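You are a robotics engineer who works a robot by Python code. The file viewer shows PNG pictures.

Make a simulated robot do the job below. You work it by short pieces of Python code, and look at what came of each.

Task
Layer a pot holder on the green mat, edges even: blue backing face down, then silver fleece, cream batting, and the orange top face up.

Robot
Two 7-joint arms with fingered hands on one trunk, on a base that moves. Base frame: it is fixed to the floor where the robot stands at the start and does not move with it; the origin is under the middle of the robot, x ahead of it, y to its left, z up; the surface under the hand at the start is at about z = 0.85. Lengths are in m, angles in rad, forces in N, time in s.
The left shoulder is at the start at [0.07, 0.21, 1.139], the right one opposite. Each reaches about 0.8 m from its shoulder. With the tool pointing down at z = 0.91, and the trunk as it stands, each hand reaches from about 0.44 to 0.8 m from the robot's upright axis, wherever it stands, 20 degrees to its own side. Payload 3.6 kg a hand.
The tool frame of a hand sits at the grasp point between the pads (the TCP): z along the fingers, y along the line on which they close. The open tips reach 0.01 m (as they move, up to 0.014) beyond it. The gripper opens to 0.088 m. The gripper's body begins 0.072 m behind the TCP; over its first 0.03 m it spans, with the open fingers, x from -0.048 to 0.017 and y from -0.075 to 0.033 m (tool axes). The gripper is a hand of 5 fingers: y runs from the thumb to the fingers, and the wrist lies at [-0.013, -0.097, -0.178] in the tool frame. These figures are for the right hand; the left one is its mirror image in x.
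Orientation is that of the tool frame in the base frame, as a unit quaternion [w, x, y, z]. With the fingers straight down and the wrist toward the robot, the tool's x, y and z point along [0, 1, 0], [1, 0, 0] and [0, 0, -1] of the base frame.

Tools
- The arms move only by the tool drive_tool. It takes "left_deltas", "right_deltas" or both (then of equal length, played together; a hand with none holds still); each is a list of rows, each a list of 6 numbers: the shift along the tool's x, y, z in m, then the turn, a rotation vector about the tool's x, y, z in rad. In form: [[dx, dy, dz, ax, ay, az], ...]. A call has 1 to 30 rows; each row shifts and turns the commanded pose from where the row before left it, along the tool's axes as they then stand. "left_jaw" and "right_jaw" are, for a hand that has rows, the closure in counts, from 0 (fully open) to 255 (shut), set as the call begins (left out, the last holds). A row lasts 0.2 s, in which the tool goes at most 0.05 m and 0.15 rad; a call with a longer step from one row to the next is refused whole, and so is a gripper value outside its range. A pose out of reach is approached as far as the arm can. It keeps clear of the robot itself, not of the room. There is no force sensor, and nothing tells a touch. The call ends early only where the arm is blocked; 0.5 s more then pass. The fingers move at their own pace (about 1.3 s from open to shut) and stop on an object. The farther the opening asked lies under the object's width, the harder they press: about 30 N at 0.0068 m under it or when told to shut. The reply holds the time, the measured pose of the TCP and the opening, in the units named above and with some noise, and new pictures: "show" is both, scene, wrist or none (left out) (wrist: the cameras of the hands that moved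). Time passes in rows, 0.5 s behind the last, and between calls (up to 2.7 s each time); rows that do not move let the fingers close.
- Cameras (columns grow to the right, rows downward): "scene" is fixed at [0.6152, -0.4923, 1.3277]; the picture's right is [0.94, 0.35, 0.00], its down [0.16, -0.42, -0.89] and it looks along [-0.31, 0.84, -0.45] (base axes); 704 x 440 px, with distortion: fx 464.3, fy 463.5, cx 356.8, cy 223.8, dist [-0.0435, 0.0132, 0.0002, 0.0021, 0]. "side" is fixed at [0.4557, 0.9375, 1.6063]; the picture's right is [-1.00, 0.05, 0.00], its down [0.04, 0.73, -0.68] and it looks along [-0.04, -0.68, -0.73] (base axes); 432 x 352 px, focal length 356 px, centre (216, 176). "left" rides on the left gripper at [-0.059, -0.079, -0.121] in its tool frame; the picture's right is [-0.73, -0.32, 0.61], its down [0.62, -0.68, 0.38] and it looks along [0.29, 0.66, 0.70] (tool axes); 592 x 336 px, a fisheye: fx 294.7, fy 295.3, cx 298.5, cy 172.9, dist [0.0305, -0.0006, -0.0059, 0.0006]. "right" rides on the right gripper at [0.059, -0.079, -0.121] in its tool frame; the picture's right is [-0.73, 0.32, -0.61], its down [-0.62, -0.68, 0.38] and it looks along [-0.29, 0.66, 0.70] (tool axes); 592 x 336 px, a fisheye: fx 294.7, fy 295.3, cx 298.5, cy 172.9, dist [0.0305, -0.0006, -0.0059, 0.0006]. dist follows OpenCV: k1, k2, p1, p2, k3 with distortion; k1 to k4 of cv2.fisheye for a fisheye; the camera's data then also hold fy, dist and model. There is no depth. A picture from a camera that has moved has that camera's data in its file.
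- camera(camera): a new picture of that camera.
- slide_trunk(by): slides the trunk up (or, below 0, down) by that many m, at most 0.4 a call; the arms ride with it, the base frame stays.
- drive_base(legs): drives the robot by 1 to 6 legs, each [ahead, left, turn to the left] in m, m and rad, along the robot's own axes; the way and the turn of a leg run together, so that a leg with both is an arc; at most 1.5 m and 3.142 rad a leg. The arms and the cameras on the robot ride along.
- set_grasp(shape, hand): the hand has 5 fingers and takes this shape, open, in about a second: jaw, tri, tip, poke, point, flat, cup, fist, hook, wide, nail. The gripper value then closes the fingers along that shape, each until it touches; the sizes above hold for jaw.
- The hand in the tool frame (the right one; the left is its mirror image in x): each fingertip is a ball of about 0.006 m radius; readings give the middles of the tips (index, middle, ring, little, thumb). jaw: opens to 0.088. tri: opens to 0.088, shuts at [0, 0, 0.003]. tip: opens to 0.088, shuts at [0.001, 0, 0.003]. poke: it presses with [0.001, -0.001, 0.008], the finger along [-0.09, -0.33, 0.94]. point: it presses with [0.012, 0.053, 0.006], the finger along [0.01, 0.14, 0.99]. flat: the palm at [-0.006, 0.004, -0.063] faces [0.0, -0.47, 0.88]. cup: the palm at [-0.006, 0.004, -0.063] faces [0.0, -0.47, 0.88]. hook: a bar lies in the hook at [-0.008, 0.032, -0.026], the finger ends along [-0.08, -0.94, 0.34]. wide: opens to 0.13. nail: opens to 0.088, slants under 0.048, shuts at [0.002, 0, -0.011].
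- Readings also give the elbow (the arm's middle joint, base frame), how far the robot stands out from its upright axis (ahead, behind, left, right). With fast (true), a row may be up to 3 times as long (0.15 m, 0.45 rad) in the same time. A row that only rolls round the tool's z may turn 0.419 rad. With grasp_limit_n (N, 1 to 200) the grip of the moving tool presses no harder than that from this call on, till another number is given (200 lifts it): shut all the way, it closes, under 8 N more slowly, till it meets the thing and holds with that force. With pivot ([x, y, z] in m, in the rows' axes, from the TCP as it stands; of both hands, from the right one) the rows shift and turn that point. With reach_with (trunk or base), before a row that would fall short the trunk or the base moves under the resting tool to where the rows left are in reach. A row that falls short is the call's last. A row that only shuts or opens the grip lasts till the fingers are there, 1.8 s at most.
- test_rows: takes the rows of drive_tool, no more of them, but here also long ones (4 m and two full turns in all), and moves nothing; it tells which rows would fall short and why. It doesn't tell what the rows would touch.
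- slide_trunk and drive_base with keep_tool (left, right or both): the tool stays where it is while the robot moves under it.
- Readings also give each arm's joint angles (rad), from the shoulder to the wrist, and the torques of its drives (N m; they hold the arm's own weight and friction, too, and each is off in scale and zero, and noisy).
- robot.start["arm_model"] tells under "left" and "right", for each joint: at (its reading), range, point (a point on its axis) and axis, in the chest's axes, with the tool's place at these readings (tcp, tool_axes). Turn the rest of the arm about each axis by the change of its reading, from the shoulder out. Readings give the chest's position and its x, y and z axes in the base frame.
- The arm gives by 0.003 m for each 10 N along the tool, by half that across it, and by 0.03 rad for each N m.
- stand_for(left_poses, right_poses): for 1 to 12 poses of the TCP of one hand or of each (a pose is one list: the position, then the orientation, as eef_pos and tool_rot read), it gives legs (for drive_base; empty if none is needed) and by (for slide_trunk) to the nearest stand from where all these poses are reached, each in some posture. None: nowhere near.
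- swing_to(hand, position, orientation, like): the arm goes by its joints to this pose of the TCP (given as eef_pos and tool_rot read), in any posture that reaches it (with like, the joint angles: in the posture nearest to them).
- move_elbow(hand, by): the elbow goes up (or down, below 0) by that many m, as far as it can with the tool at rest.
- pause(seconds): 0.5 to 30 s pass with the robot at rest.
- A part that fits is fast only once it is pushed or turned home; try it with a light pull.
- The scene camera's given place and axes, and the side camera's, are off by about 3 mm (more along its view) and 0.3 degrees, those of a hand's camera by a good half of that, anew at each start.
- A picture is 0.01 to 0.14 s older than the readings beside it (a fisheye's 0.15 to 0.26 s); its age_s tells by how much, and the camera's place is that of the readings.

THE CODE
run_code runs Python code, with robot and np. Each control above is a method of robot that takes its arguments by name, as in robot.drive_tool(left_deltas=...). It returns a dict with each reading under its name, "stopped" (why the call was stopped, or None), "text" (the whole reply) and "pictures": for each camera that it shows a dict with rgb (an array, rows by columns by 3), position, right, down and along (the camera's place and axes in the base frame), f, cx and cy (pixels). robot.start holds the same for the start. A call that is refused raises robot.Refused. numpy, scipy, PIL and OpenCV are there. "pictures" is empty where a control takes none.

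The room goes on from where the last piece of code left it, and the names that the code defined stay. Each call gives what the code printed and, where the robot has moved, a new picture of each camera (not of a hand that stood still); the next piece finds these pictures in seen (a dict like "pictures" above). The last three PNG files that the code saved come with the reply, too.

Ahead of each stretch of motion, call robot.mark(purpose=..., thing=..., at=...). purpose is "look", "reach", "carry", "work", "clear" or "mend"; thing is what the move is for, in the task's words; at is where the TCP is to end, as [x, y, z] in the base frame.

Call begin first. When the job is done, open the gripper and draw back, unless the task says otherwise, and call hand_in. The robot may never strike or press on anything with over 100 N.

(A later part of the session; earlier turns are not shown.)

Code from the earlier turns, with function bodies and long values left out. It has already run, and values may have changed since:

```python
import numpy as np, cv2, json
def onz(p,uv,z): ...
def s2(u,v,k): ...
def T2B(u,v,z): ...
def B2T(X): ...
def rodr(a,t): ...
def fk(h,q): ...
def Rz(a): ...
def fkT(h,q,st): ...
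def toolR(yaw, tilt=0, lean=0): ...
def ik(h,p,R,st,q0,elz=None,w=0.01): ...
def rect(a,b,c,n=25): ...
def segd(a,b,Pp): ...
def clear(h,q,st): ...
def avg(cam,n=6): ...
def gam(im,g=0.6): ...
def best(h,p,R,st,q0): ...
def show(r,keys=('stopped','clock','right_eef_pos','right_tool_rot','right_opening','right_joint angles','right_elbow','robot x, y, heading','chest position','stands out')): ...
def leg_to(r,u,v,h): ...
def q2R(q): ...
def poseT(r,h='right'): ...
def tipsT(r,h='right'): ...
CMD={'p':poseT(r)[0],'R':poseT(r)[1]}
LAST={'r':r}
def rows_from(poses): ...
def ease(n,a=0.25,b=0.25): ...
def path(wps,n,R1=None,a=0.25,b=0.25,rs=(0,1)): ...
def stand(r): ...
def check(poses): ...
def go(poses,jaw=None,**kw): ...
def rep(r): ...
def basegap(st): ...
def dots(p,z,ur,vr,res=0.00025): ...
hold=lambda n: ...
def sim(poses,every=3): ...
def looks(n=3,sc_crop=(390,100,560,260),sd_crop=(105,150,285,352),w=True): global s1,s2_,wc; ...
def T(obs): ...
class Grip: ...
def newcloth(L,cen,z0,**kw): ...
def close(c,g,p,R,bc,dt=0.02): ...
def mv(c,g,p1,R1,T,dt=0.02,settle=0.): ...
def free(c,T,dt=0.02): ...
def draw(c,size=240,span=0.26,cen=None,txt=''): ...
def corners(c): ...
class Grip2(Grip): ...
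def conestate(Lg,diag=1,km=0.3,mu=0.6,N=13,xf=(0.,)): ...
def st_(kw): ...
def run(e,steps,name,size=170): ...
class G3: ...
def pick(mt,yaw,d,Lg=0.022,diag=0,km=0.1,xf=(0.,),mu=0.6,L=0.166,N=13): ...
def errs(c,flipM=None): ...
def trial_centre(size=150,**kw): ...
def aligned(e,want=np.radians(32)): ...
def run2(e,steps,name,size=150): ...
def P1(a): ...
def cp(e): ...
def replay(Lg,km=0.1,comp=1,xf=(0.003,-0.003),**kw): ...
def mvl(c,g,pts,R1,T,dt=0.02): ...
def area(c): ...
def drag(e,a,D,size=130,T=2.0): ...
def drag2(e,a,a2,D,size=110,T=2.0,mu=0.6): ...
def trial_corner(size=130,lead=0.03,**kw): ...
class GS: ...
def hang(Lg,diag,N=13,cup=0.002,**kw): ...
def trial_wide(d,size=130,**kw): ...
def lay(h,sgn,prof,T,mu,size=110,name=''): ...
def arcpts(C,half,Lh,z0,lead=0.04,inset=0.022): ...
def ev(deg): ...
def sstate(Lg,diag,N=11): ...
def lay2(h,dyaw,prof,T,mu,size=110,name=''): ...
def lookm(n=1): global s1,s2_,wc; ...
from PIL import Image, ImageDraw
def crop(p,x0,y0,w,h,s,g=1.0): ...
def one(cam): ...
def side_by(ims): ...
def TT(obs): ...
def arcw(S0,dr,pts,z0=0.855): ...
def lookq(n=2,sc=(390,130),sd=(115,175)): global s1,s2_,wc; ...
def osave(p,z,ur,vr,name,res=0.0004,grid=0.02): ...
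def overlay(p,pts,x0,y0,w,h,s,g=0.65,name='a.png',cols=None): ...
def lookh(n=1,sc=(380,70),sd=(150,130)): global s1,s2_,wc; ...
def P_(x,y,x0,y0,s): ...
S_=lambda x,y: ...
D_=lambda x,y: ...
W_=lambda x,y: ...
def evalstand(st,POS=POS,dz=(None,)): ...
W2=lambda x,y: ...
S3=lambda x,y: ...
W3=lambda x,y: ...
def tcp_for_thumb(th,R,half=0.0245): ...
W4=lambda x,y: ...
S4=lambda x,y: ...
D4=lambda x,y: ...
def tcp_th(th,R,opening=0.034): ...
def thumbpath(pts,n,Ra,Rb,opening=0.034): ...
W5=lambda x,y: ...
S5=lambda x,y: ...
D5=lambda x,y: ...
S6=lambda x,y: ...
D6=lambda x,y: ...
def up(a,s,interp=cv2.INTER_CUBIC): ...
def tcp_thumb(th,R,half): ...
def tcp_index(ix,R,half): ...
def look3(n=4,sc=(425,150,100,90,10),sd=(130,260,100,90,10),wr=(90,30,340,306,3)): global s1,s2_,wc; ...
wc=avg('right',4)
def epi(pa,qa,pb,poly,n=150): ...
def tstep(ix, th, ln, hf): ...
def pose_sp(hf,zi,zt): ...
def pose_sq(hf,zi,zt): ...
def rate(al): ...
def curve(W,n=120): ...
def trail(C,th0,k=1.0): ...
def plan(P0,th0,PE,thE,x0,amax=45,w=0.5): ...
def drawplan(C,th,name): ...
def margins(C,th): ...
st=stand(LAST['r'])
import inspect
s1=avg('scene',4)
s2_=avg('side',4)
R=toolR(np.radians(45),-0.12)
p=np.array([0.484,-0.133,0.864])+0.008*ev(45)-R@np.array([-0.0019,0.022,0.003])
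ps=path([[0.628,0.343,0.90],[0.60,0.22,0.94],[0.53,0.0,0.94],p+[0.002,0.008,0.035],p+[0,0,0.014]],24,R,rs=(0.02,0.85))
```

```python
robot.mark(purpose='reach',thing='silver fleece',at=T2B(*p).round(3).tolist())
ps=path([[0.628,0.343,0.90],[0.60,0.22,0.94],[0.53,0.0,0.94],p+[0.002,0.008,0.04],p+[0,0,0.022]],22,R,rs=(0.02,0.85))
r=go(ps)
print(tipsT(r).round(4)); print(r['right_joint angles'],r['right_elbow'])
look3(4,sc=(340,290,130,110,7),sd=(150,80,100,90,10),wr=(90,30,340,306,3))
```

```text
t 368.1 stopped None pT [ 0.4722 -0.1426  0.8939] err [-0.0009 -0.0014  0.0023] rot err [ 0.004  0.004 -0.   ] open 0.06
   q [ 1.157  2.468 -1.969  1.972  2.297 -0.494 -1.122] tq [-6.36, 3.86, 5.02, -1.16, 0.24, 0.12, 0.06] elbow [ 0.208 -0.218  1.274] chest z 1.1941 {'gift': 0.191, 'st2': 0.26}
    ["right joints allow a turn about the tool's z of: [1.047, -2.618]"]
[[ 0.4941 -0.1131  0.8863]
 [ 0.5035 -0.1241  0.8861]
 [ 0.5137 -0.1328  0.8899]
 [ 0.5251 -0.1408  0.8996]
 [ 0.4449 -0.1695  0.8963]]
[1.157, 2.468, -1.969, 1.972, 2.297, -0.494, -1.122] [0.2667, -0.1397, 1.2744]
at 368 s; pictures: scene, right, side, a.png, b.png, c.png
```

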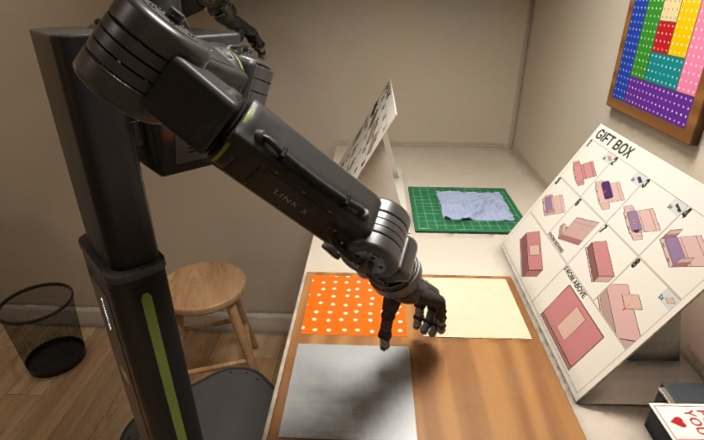

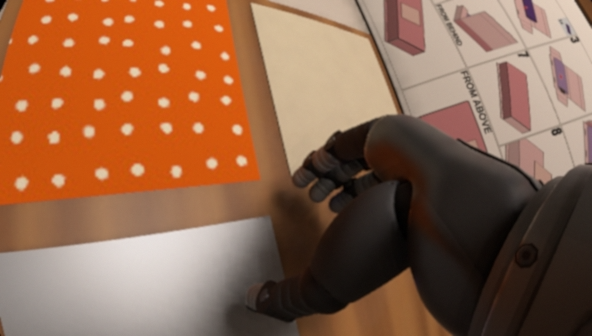

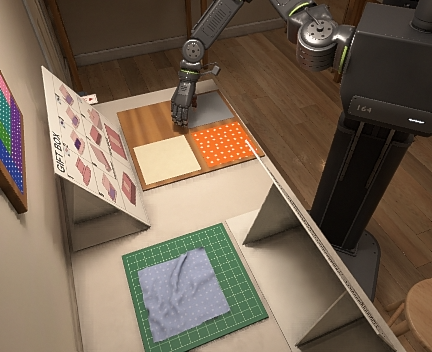

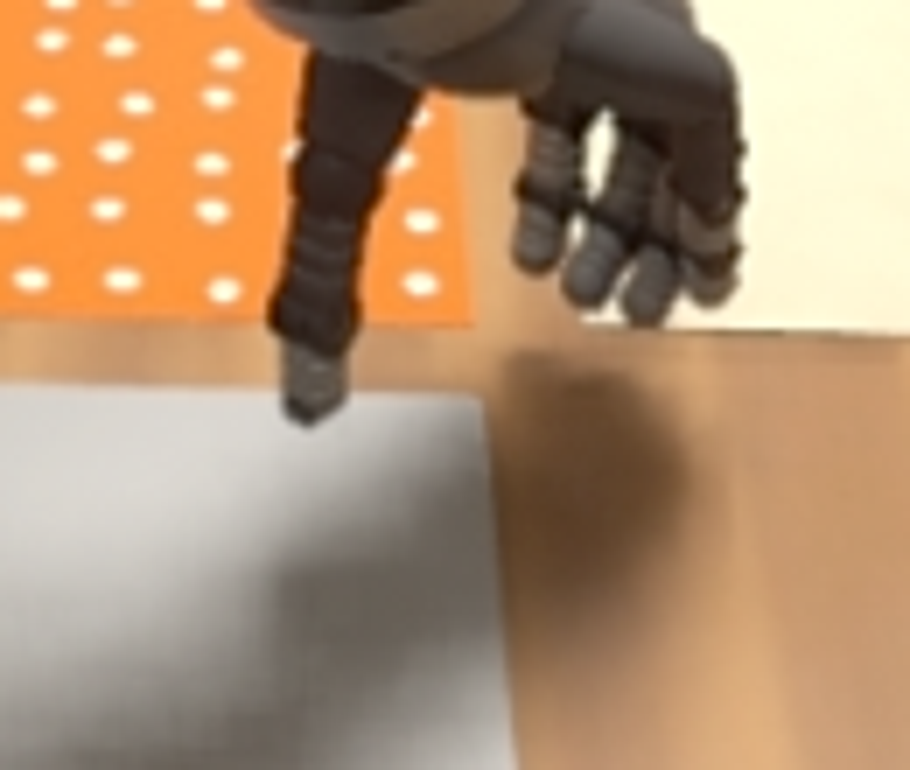

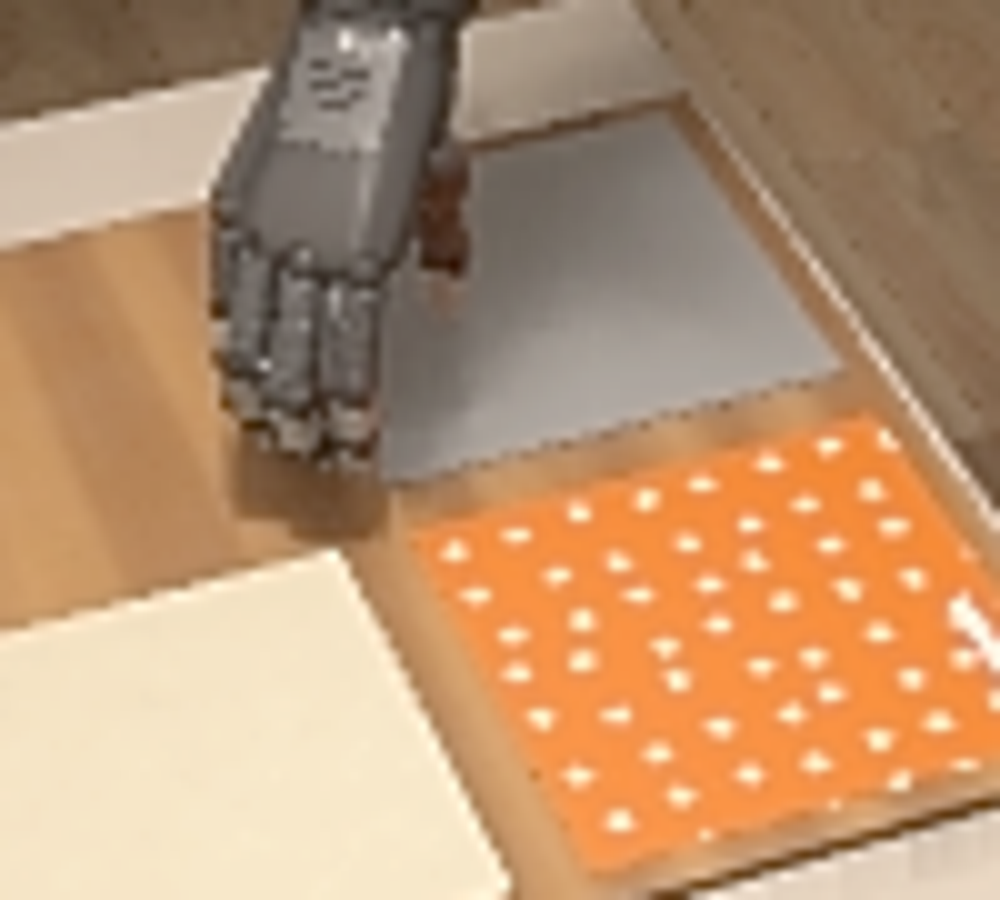

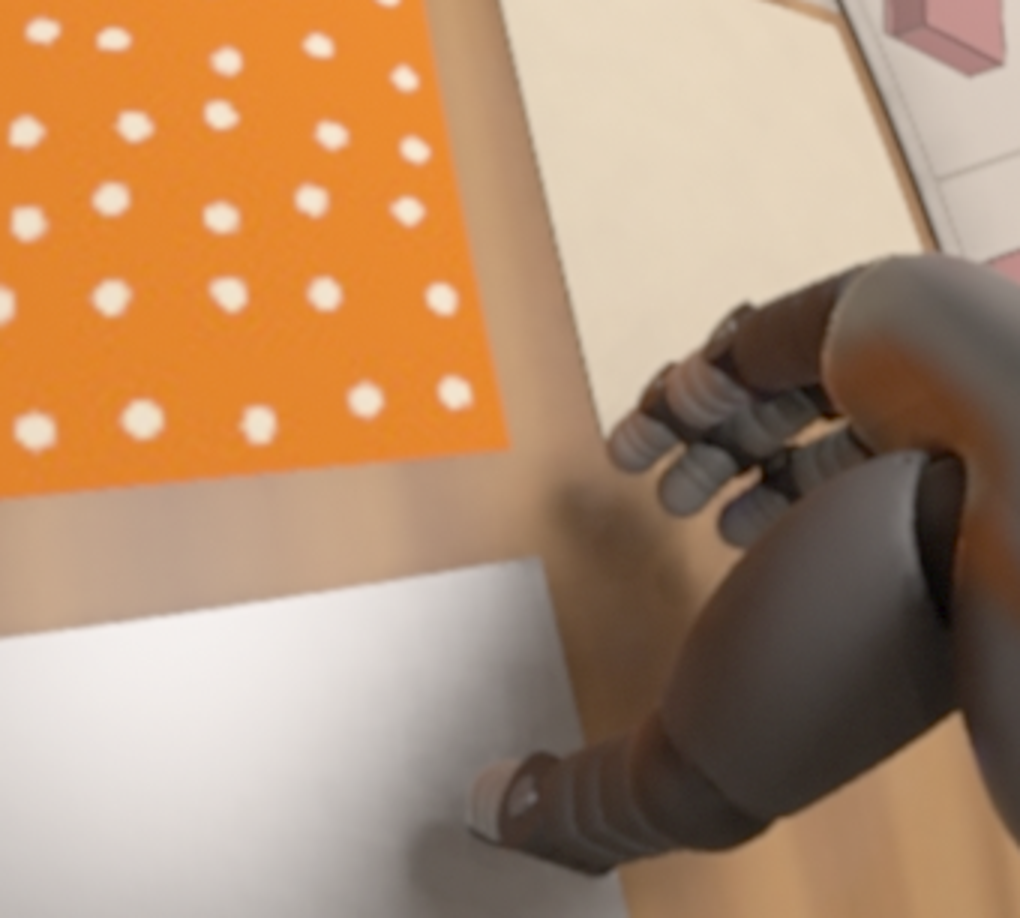

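```python
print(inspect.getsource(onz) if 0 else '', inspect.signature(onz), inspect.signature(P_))
uvw=P_(540,557,90,30,3); uvs=P_(483,400,340,290,7)
for z in (0.857,0.858,0.860):
    print(z,B2T(onz(wc,uvw,z)).round(4),B2T(onz(s1,uvs,z)).round(4))
print(T([(wc,uvw),(s1,uvs)]))
crop(s1,425,170,100,70,10,0.75).save('a.png'); crop(s2_,120,235,130,117,8,0.7).save('b.png')
osave(wc,0.858,(0.42,0.54),(-0.20,-0.08),'c.png',res=0.00015,grid=0.01)
```

```text
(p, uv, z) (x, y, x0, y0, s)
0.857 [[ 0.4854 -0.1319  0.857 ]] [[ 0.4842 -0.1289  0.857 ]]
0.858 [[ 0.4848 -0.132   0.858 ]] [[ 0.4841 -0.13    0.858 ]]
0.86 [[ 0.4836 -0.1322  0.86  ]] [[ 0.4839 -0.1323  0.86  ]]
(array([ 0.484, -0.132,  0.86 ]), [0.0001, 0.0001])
at 368 s; pictures: a.png, b.png, c.png
```

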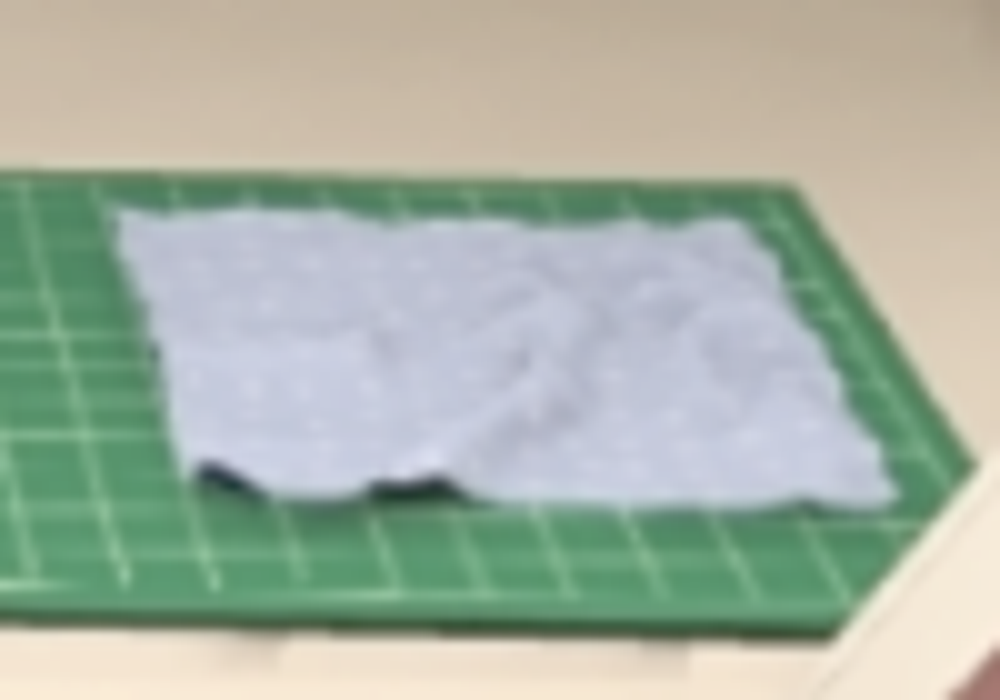

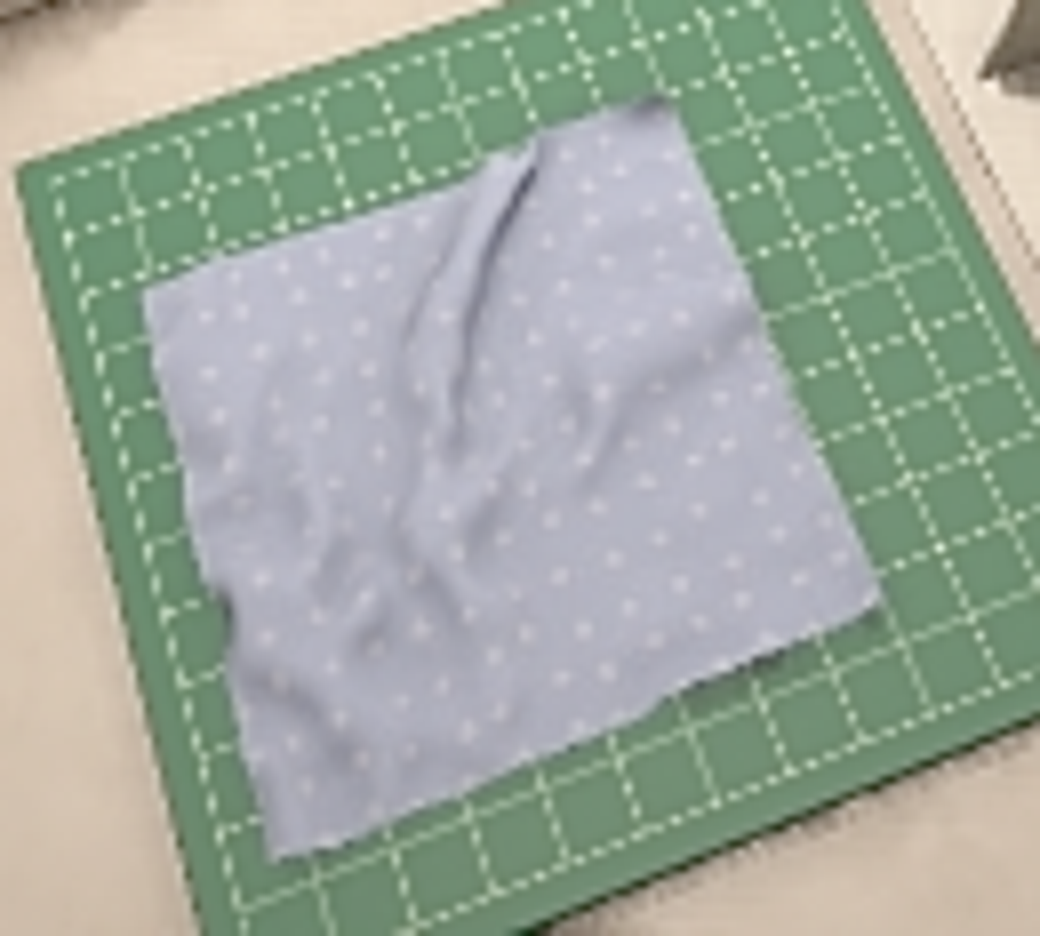

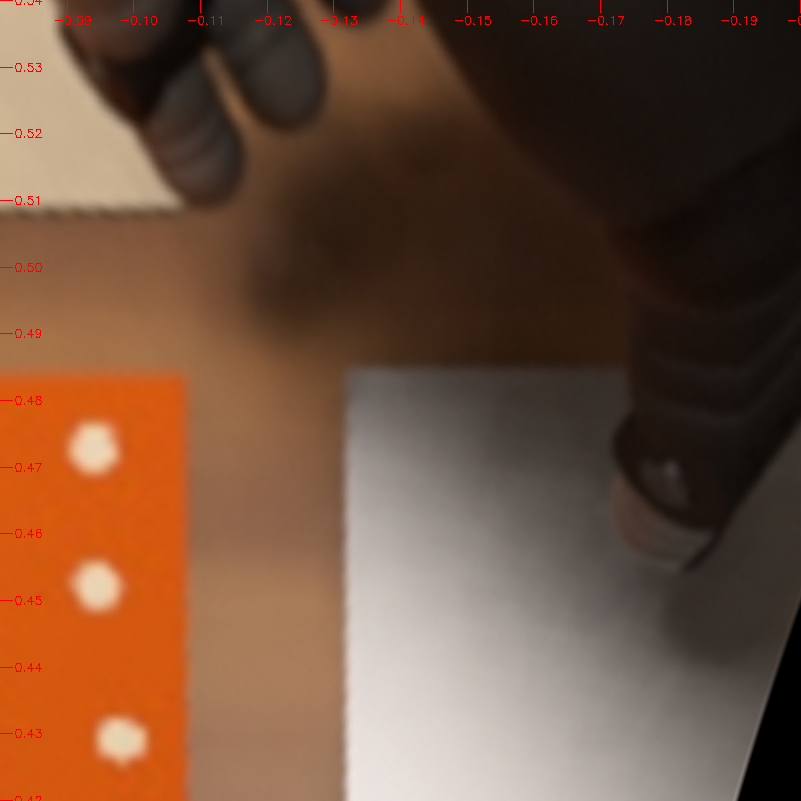

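```python
import types
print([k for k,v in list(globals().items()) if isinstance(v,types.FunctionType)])
try:
    import numba; print('numba')
except Exception as e: print(e)
import shutil; print(shutil.which('gcc'))
```

```text
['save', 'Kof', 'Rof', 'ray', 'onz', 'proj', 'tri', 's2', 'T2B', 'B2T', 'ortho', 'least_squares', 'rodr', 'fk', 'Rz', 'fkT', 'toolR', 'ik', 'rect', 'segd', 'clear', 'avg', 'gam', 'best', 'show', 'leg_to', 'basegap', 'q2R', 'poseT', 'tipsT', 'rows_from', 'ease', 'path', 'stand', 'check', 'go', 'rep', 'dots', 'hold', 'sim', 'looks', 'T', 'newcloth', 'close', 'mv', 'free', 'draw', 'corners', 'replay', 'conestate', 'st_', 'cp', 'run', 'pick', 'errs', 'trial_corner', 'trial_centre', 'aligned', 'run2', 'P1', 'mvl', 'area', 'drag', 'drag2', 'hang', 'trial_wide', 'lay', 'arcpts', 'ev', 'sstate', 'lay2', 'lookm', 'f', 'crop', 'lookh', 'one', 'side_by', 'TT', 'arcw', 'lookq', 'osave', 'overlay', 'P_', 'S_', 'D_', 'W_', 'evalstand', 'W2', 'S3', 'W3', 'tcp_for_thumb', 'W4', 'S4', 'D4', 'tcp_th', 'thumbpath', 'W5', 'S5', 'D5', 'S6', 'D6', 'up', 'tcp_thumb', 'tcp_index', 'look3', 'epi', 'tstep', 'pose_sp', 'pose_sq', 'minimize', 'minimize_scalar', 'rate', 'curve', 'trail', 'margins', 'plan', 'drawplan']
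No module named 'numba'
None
at 368 s; pictures: none, as the robot has not moved
```

```python
def strip(FP,TP,cb,mub,muf,rc=0.0013,l=0.010,N=15,dt=5e-4,snap=8,ky=None):
    # FP,TP: (steps,B,2) finger / thumb centres; x outward, tip at x=0, floor z=0
    B_=len(cb); s=np.arange(N)*l; w=np.minimum(2*s+0.67*l,0.2); m=w*l; m[-1]*=6
    X=np.zeros((B_,N,2)); X[:,:,0]=-s; X[:,:,1]=rc; V=np.zeros_like(X); im=1/m
    kb=(cb**3*9.81)[:,None]*w[None,1:-1]/l; out=[]; ns=len(FP); Rb=0.006+rc; a0=np.zeros((B_,N-2))
    for t in range(1,ns):
        d=X[:,1:]-X[:,:-1]; L2=(d**2).sum(2)
        ang=np.arctan2(d[:,:-1,0]*d[:,1:,1]-d[:,:-1,1]*d[:,1:,0],(d[:,:-1]*d[:,1:]).sum(2))
        if ky is not None: a0=np.clip(a0,ang-ky,ang+ky)
        M=kb*(ang-a0); n=np.stack([-d[...,1],d[...,0]],2)/L2[...,None]
        F=np.zeros_like(X); f0=M[...,None]*n[:,:-1]; f1=M[...,None]*n[:,1:]
        F[:,:-2]-=f0; F[:,1:-1]+=f0+f1; F[:,2:]-=f1
        V+=dt*F*im[None,:,None]; V[...,1]-=9.81*dt; V*=1-15*dt; X0=X.copy(); X=X+dt*V
        for it in range(4):
            for o in (0,1):
                a=X[:,o:N-1:2]; b=X[:,o+1:N:2]; dd=b-a; L=np.linalg.norm(dd,axis=2,keepdims=True); wa=im[o:N-1:2][None,:,None]; wb=im[o+1:N:2][None,:,None]
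                c=dd*(1-l/L)/(wa+wb); a+=wa*c; b-=wb*c
            for C,C0 in ((FP[t],FP[t-1]),(TP[t],TP[t-1])):
                for o in (0,1):
                    a=X[:,o:N-1:2]; b=X[:,o+1:N:2]; dd=b-a; u=np.clip(((C[:,None]-a)*dd).sum(2)/(dd**2).sum(2),0,1)[...,None]
                    q=a+u*dd-C[:,None]; D=np.linalg.norm(q,axis=2,keepdims=True); pen=np.maximum(Rb-D,0)
                    if not pen.any(): continue
                    nn=q/D; rel=(1-u)*(a-X0[:,o:N-1:2])+u*(b-X0[:,o+1:N:2])-(C-C0)[:,None]; tg=rel-(rel*nn).sum(2,keepdims=True)*nn; tl=np.linalg.norm(tg,axis=2,keepdims=True)+1e-12
                    cor=pen*nn-tg*np.minimum(1,mub[:,None,None]*pen/tl)
                    wa=im[o:N-1:2][None,:,None]*(1-u); wb=im[o+1:N:2][None,:,None]*u; den=wa*(1-u)+wb*u
                    a+=wa/den*cor; b+=wb/den*cor
            pen=np.maximum(rc-X[...,1],0); X[...,1]+=pen; dx=X[...,0]-X0[...,0]; X[...,0]-=np.sign(dx)*np.minimum(np.abs(dx),muf[:,None]*pen)
        V=(X-X0)/dt
        if t%(ns//snap)==0 or t==ns-1: out.append((X.copy(),FP[t].copy(),TP[t].copy()))
    return out
def poly(pts,ns):
    pts=np.array(pts,float)/1000; A=np.r_[0,np.cumsum(np.linalg.norm(np.diff(pts[:,:2],axis=0),axis=1)+np.linalg.norm(np.diff(pts[:,2:],axis=0),axis=1)*0.5+1e-6)]
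    s=np.linspace(0,A[-1],ns); return np.stack([np.interp(s,A,pts[:,i]) for i in range(4)],1)
def drawstrip(out,nr,nc,name,lab):
    W_,H_=230,125; im=Image.new('RGB',(W_*nc,H_*nr),'white'); d=ImageDraw.Draw(im)
    for b in range(nr*nc):
        ox,oy=(b%nc)*W_+195,(b//nc)*H_+118; f=lambda x,z:(ox+x*2300,oy-z*2300)
        d.line([f(-0.083,0),f(0.012,0)],fill='gray')
        for k,(X,F,Tt) in enumerate(out):
            last=k==len(out)-1; col=(255,0,0) if last else (200-k*15,200-k*15,255)
            d.line([f(*q) for q in X[b] if q[0]>-0.083],fill=col,width=2 if last else 1)
            if last:
                for C in (F[b],Tt[b]):
                    x,y=f(*C); d.ellipse([x-14,y-14,x+14,y+14],outline='black')
        d.text((ox-190,oy-115),lab[b],fill='black')
    im.save(name)
ns=2400
# finger x,z ; thumb x,z (mm); contact begins at x=5.6
pths={'2in45':[(6,6,-38,11),(3.5,6,-40.5,11),(-21,26,-65,31)],
      '2in60':[(6,6,-38,11),(3.5,6,-40.5,11),(-1,14,-45,19),(-10,22,-54,27),(-24,24,-68,29)],
      '4in45':[(6,6,-38,11),(1.5,6,-42.5,11),(-21,26,-65,31)],
      '2in30':[(6,6,-38,11),(3.5,6,-40.5,11),(-24,20,-68,25)],
      'arc':[(6,6,-38,11),(3.5,6,-40.5,11),(-3,15,-47,20),(-14,20,-58,25),(-26,17,-70,22)],
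      '1in45':[(6,6,-38,11),(4.8,6,-39.2,11),(-21,26,-65,31)]}
prm=[(0.012,1.2,0.6),(0.018,1.2,0.6),(0.026,1.2,0.6),(0.018,2,0.6),(0.018,0.9,0.4),(0.026,2,0.4)]
PP=np.stack([poly(v,ns) for v in pths.values() for _ in prm],1); pr=np.array(prm*len(pths))
import time; t0=time.time()
out=strip(PP[...,:2],PP[...,2:],pr[:,0],pr[:,1],pr[:,2]); print(time.time()-t0)
drawstrip(out,len(pths),len(prm),'a.png',['%s %s'%(k,q) for k in pths for q in prm])
```

```text
9.158417463302612
at 368 s; pictures: a.png
```

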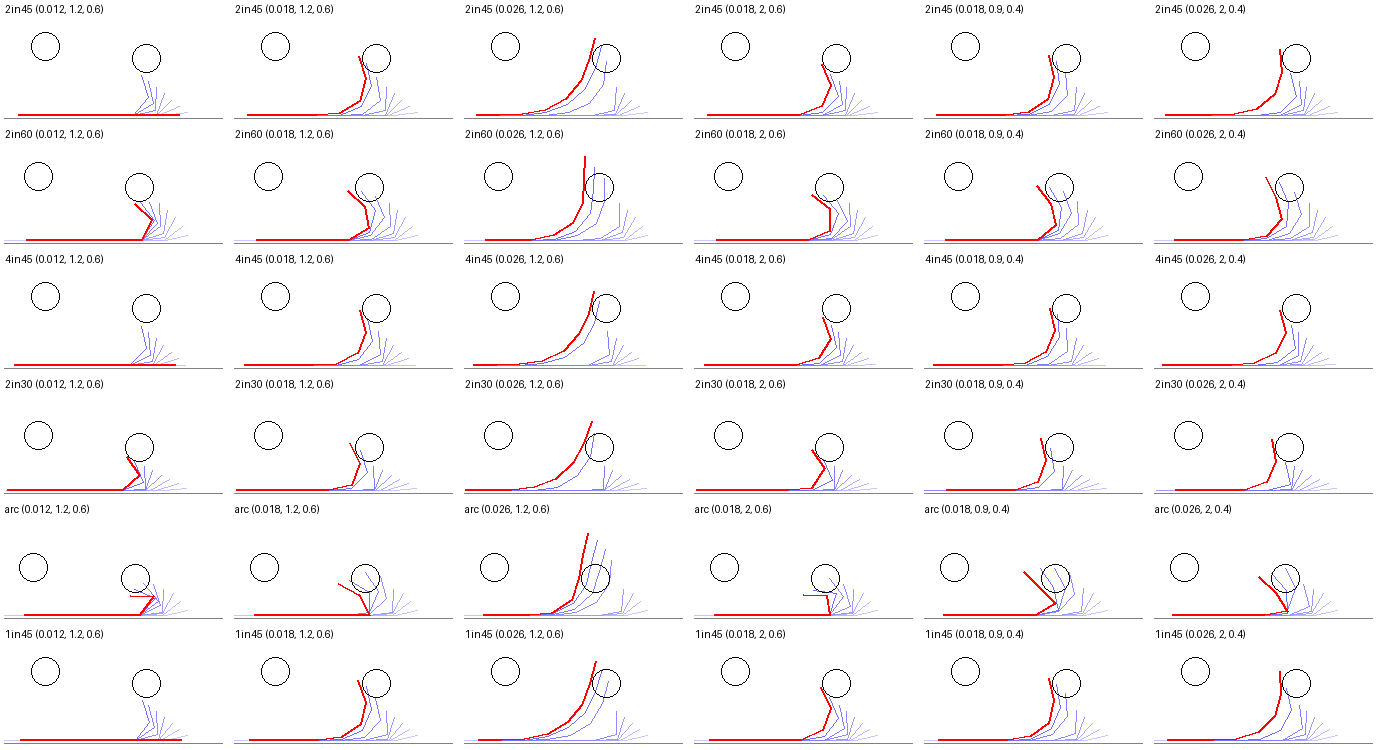

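```python
tipS=np.array([0.4845,-0.132,0.8635]); offS=np.array([-0.0009,-0.0014,0.0023])
p0=tipS+0.008*ev(45)-R@np.array([-0.002,0.022,0.0033])-offS
ps=path([p0+[0,0,0.006],p0],7,R,a=0.3,b=0.5)
r=go(ps,jaw=170)
print(tipsT(r).round(4), r['right_fingertips'])
look3(4,sc=(370,305,80,65,12),sd=(160,100,50,45,20),wr=(200,130,180,162,6))
```

```text
t 370.1 stopped None pT [ 0.4746 -0.1399  0.8703] err [ 0.0001 -0.0013  0.0032] rot err [ 0.004  0.004 -0.   ] open 0.0296
   q [ 1.197  2.419 -2.039  1.946  2.278 -0.445 -1.127] tq [-6.28, 3.56, 5.19, -0.62, 0.16, 0.09, 0.07] elbow [ 0.218 -0.22   1.26 ] chest z 1.1941 {'gift': 0.183, 'st2': 0.26}
    ["right joints allow a turn about the tool's z of: [1.047, -2.618]"]
[[ 0.4848 -0.1222  0.8653]
 [ 0.4948 -0.1322  0.8647]
 [ 0.5053 -0.1417  0.8671]
 [ 0.5169 -0.1482  0.8774]
 [ 0.4596 -0.1551  0.8702]] [[0.0053, 0.0203, 0.0025], [-0.0088, 0.0203, 0.0031], [-0.023, 0.0207, 0.0006], [-0.0357, 0.023, -0.0102], [-0.0001, -0.0211, 0.0027]]
at 370 s; pictures: scene, right, side, a.png, b.png, c.png
```

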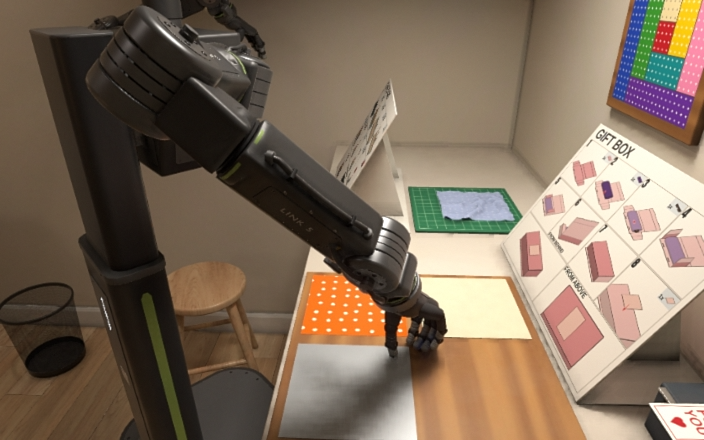

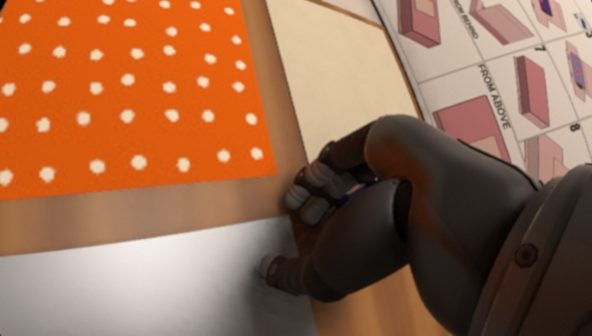

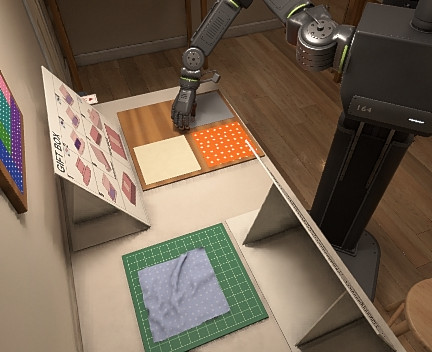

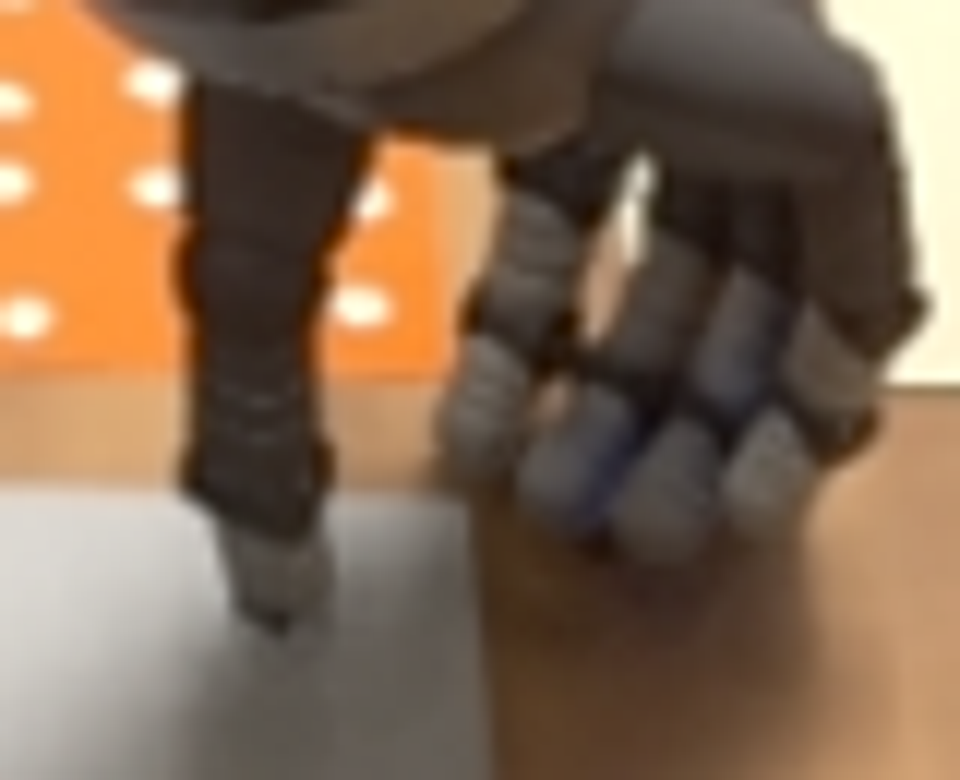

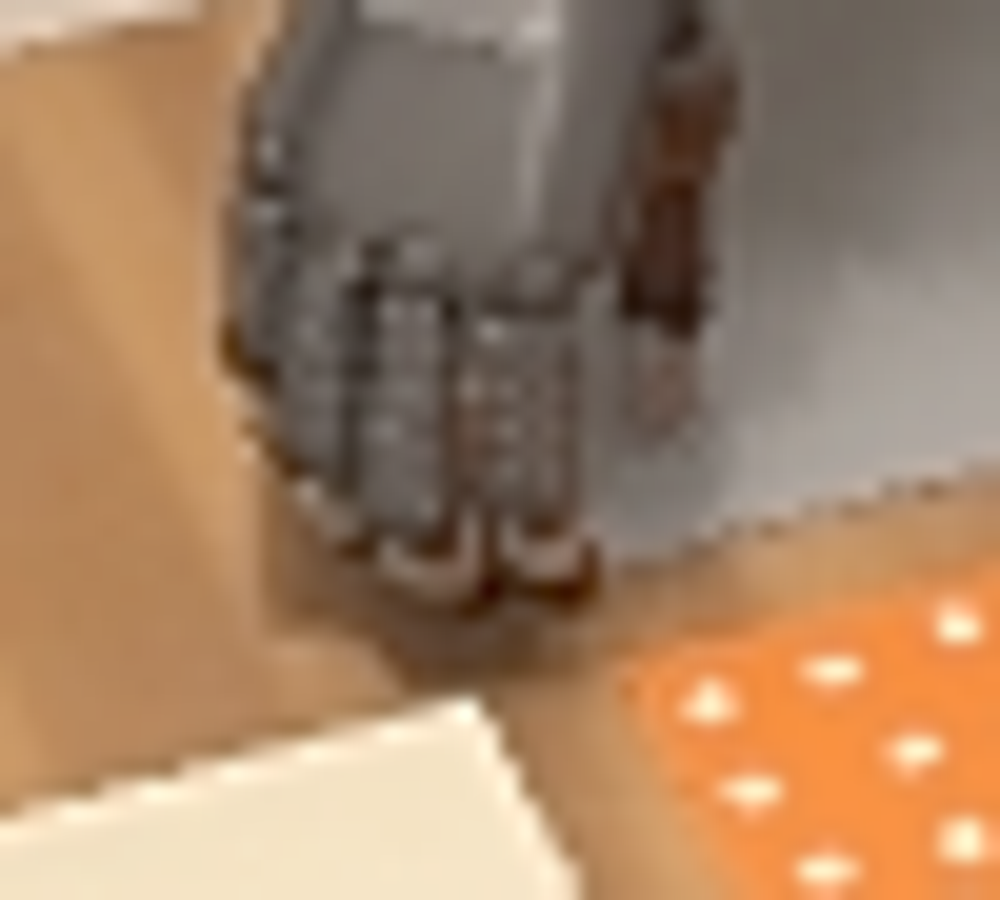

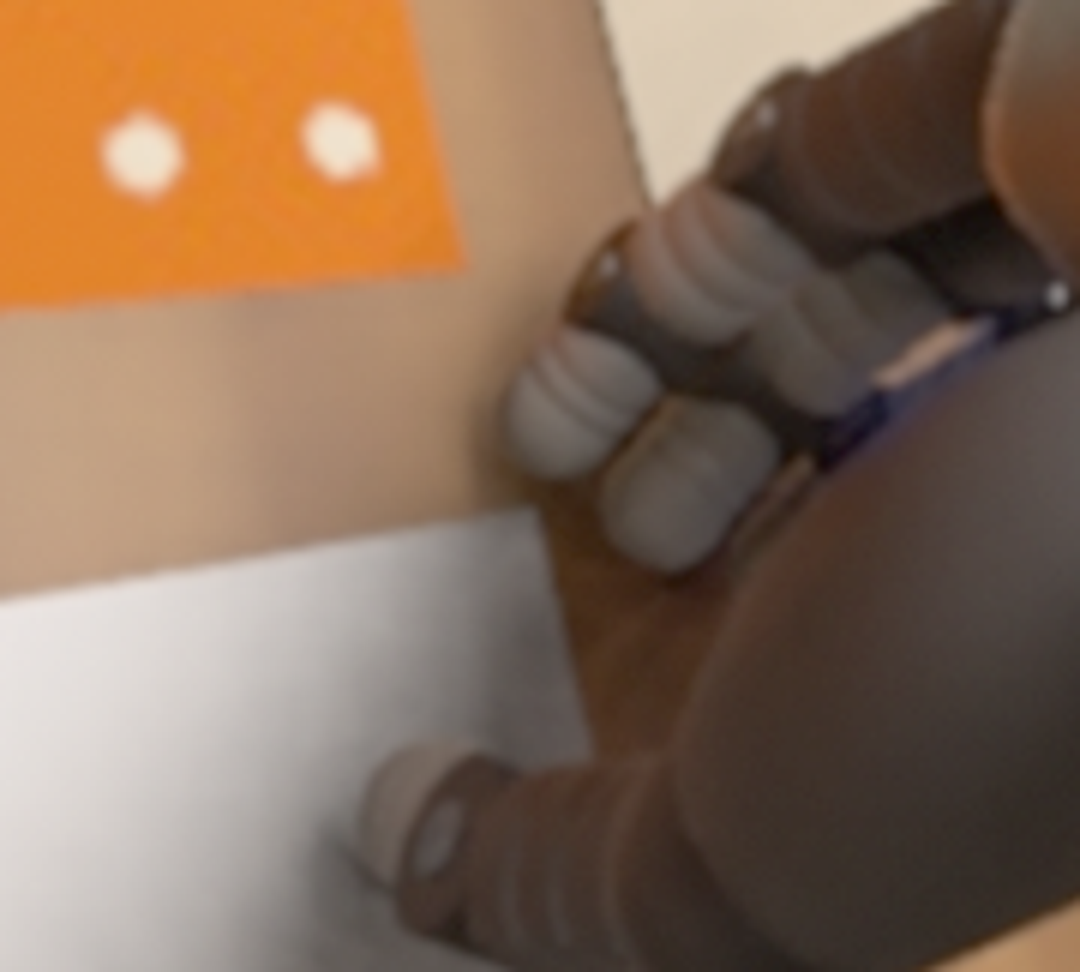

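```python
e=ev(45); c0=CMD['p'].copy(); Z=np.array([0,0,1.])
seq=[(0.003,-0.0012),(0.0062,-0.0014),(0.009,-0.0012),(0.0115,0.0015),(0.0145,0.0045),(0.018,0.008),(0.0215,0.011),(0.024,0.0125)]
ps=[(c0-a*e+b*Z,R) for a,b in seq]
r=go(ps)
print(tipsT(r).round(4))
look3(4,sc=(370,305,80,65,12),sd=(160,100,50,45,20),wr=(200,130,180,162,6))
```

```text
t 372.3 stopped None pT [ 0.4575 -0.1565  0.8836] err [-0.     -0.0009  0.004 ] rot err [ 0.004  0.004 -0.   ] open 0.0302
   q [ 1.22   2.506 -2.028  1.946  2.285 -0.522 -1.182] tq [-6.55, 3.74, 5.73, -0.77, 0.24, 0.04, 0.05] elbow [ 0.19  -0.219  1.26 ] chest z 1.1941 {'gift': 0.202, 'st2': 0.26}
    ["right joints allow a turn about the tool's z of: [1.047, -2.618]"]
[[ 0.4677 -0.1387  0.8786]
 [ 0.4776 -0.1488  0.878 ]
 [ 0.4882 -0.1583  0.8804]
 [ 0.4998 -0.1648  0.8907]
 [ 0.4425 -0.1716  0.8835]]
at 372 s; pictures: scene, right, side, a.png, b.png, c.png
```

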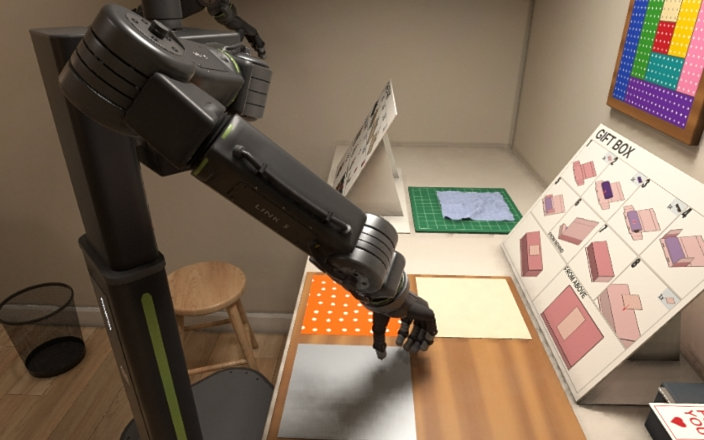

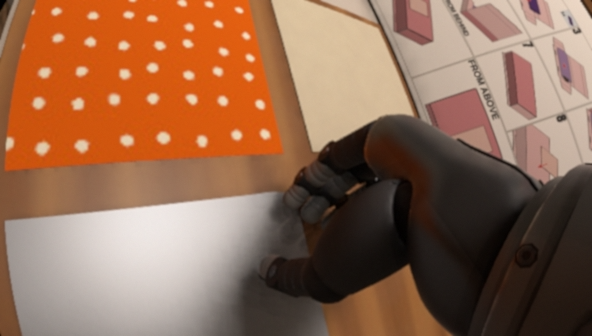

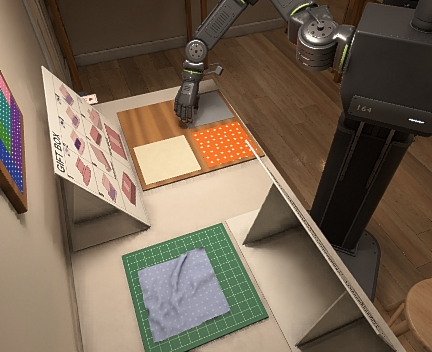

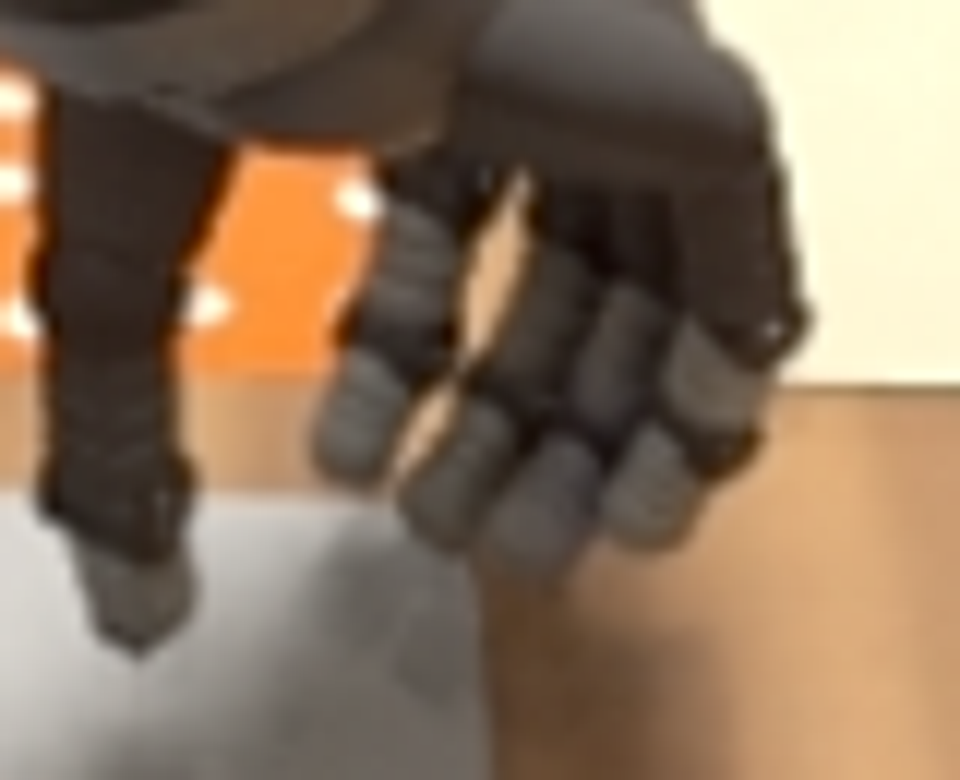

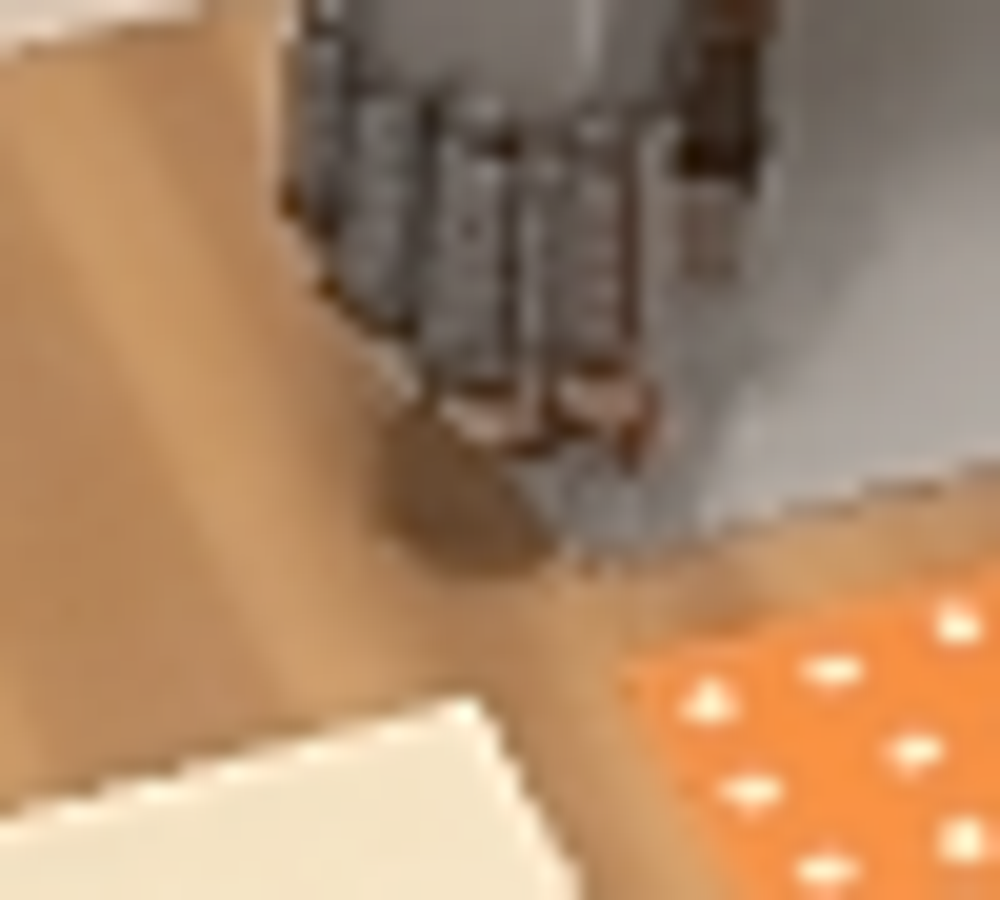

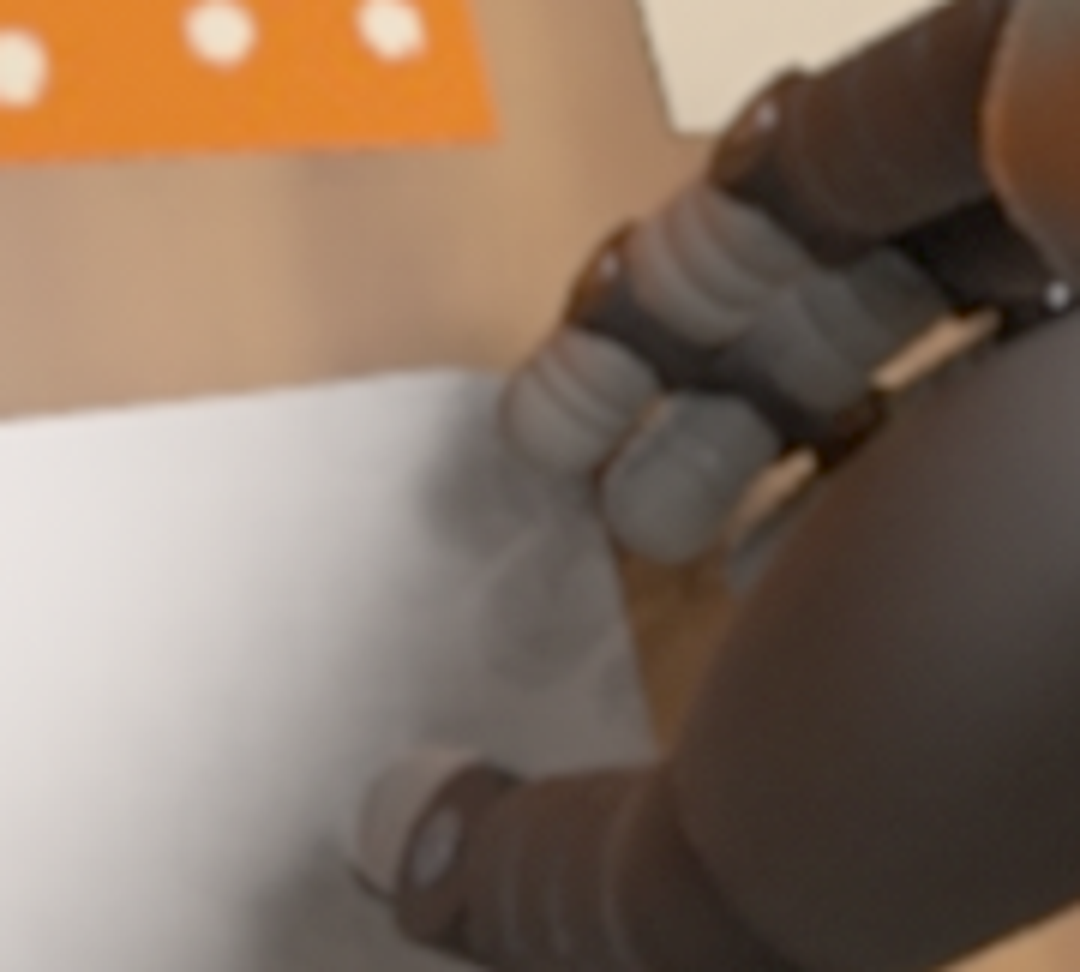

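```python
osave(wc,0.860,(0.42,0.52),(-0.20,-0.10),'a.png',res=0.00012,grid=0.01)
osave(s1,0.860,(0.42,0.52),(-0.20,-0.10),'b.png',res=0.00012,grid=0.01)
wc=avg('right',8)
c=np.asarray(crop(wc,240,160,110,100,9,0.6)).astype(float); c=np.clip((c-60)*2.2,0,255).astype(np.uint8); Image.fromarray(c).save('c.png')
```

```text
at 372 s; pictures: a.png, b.png, c.png
```

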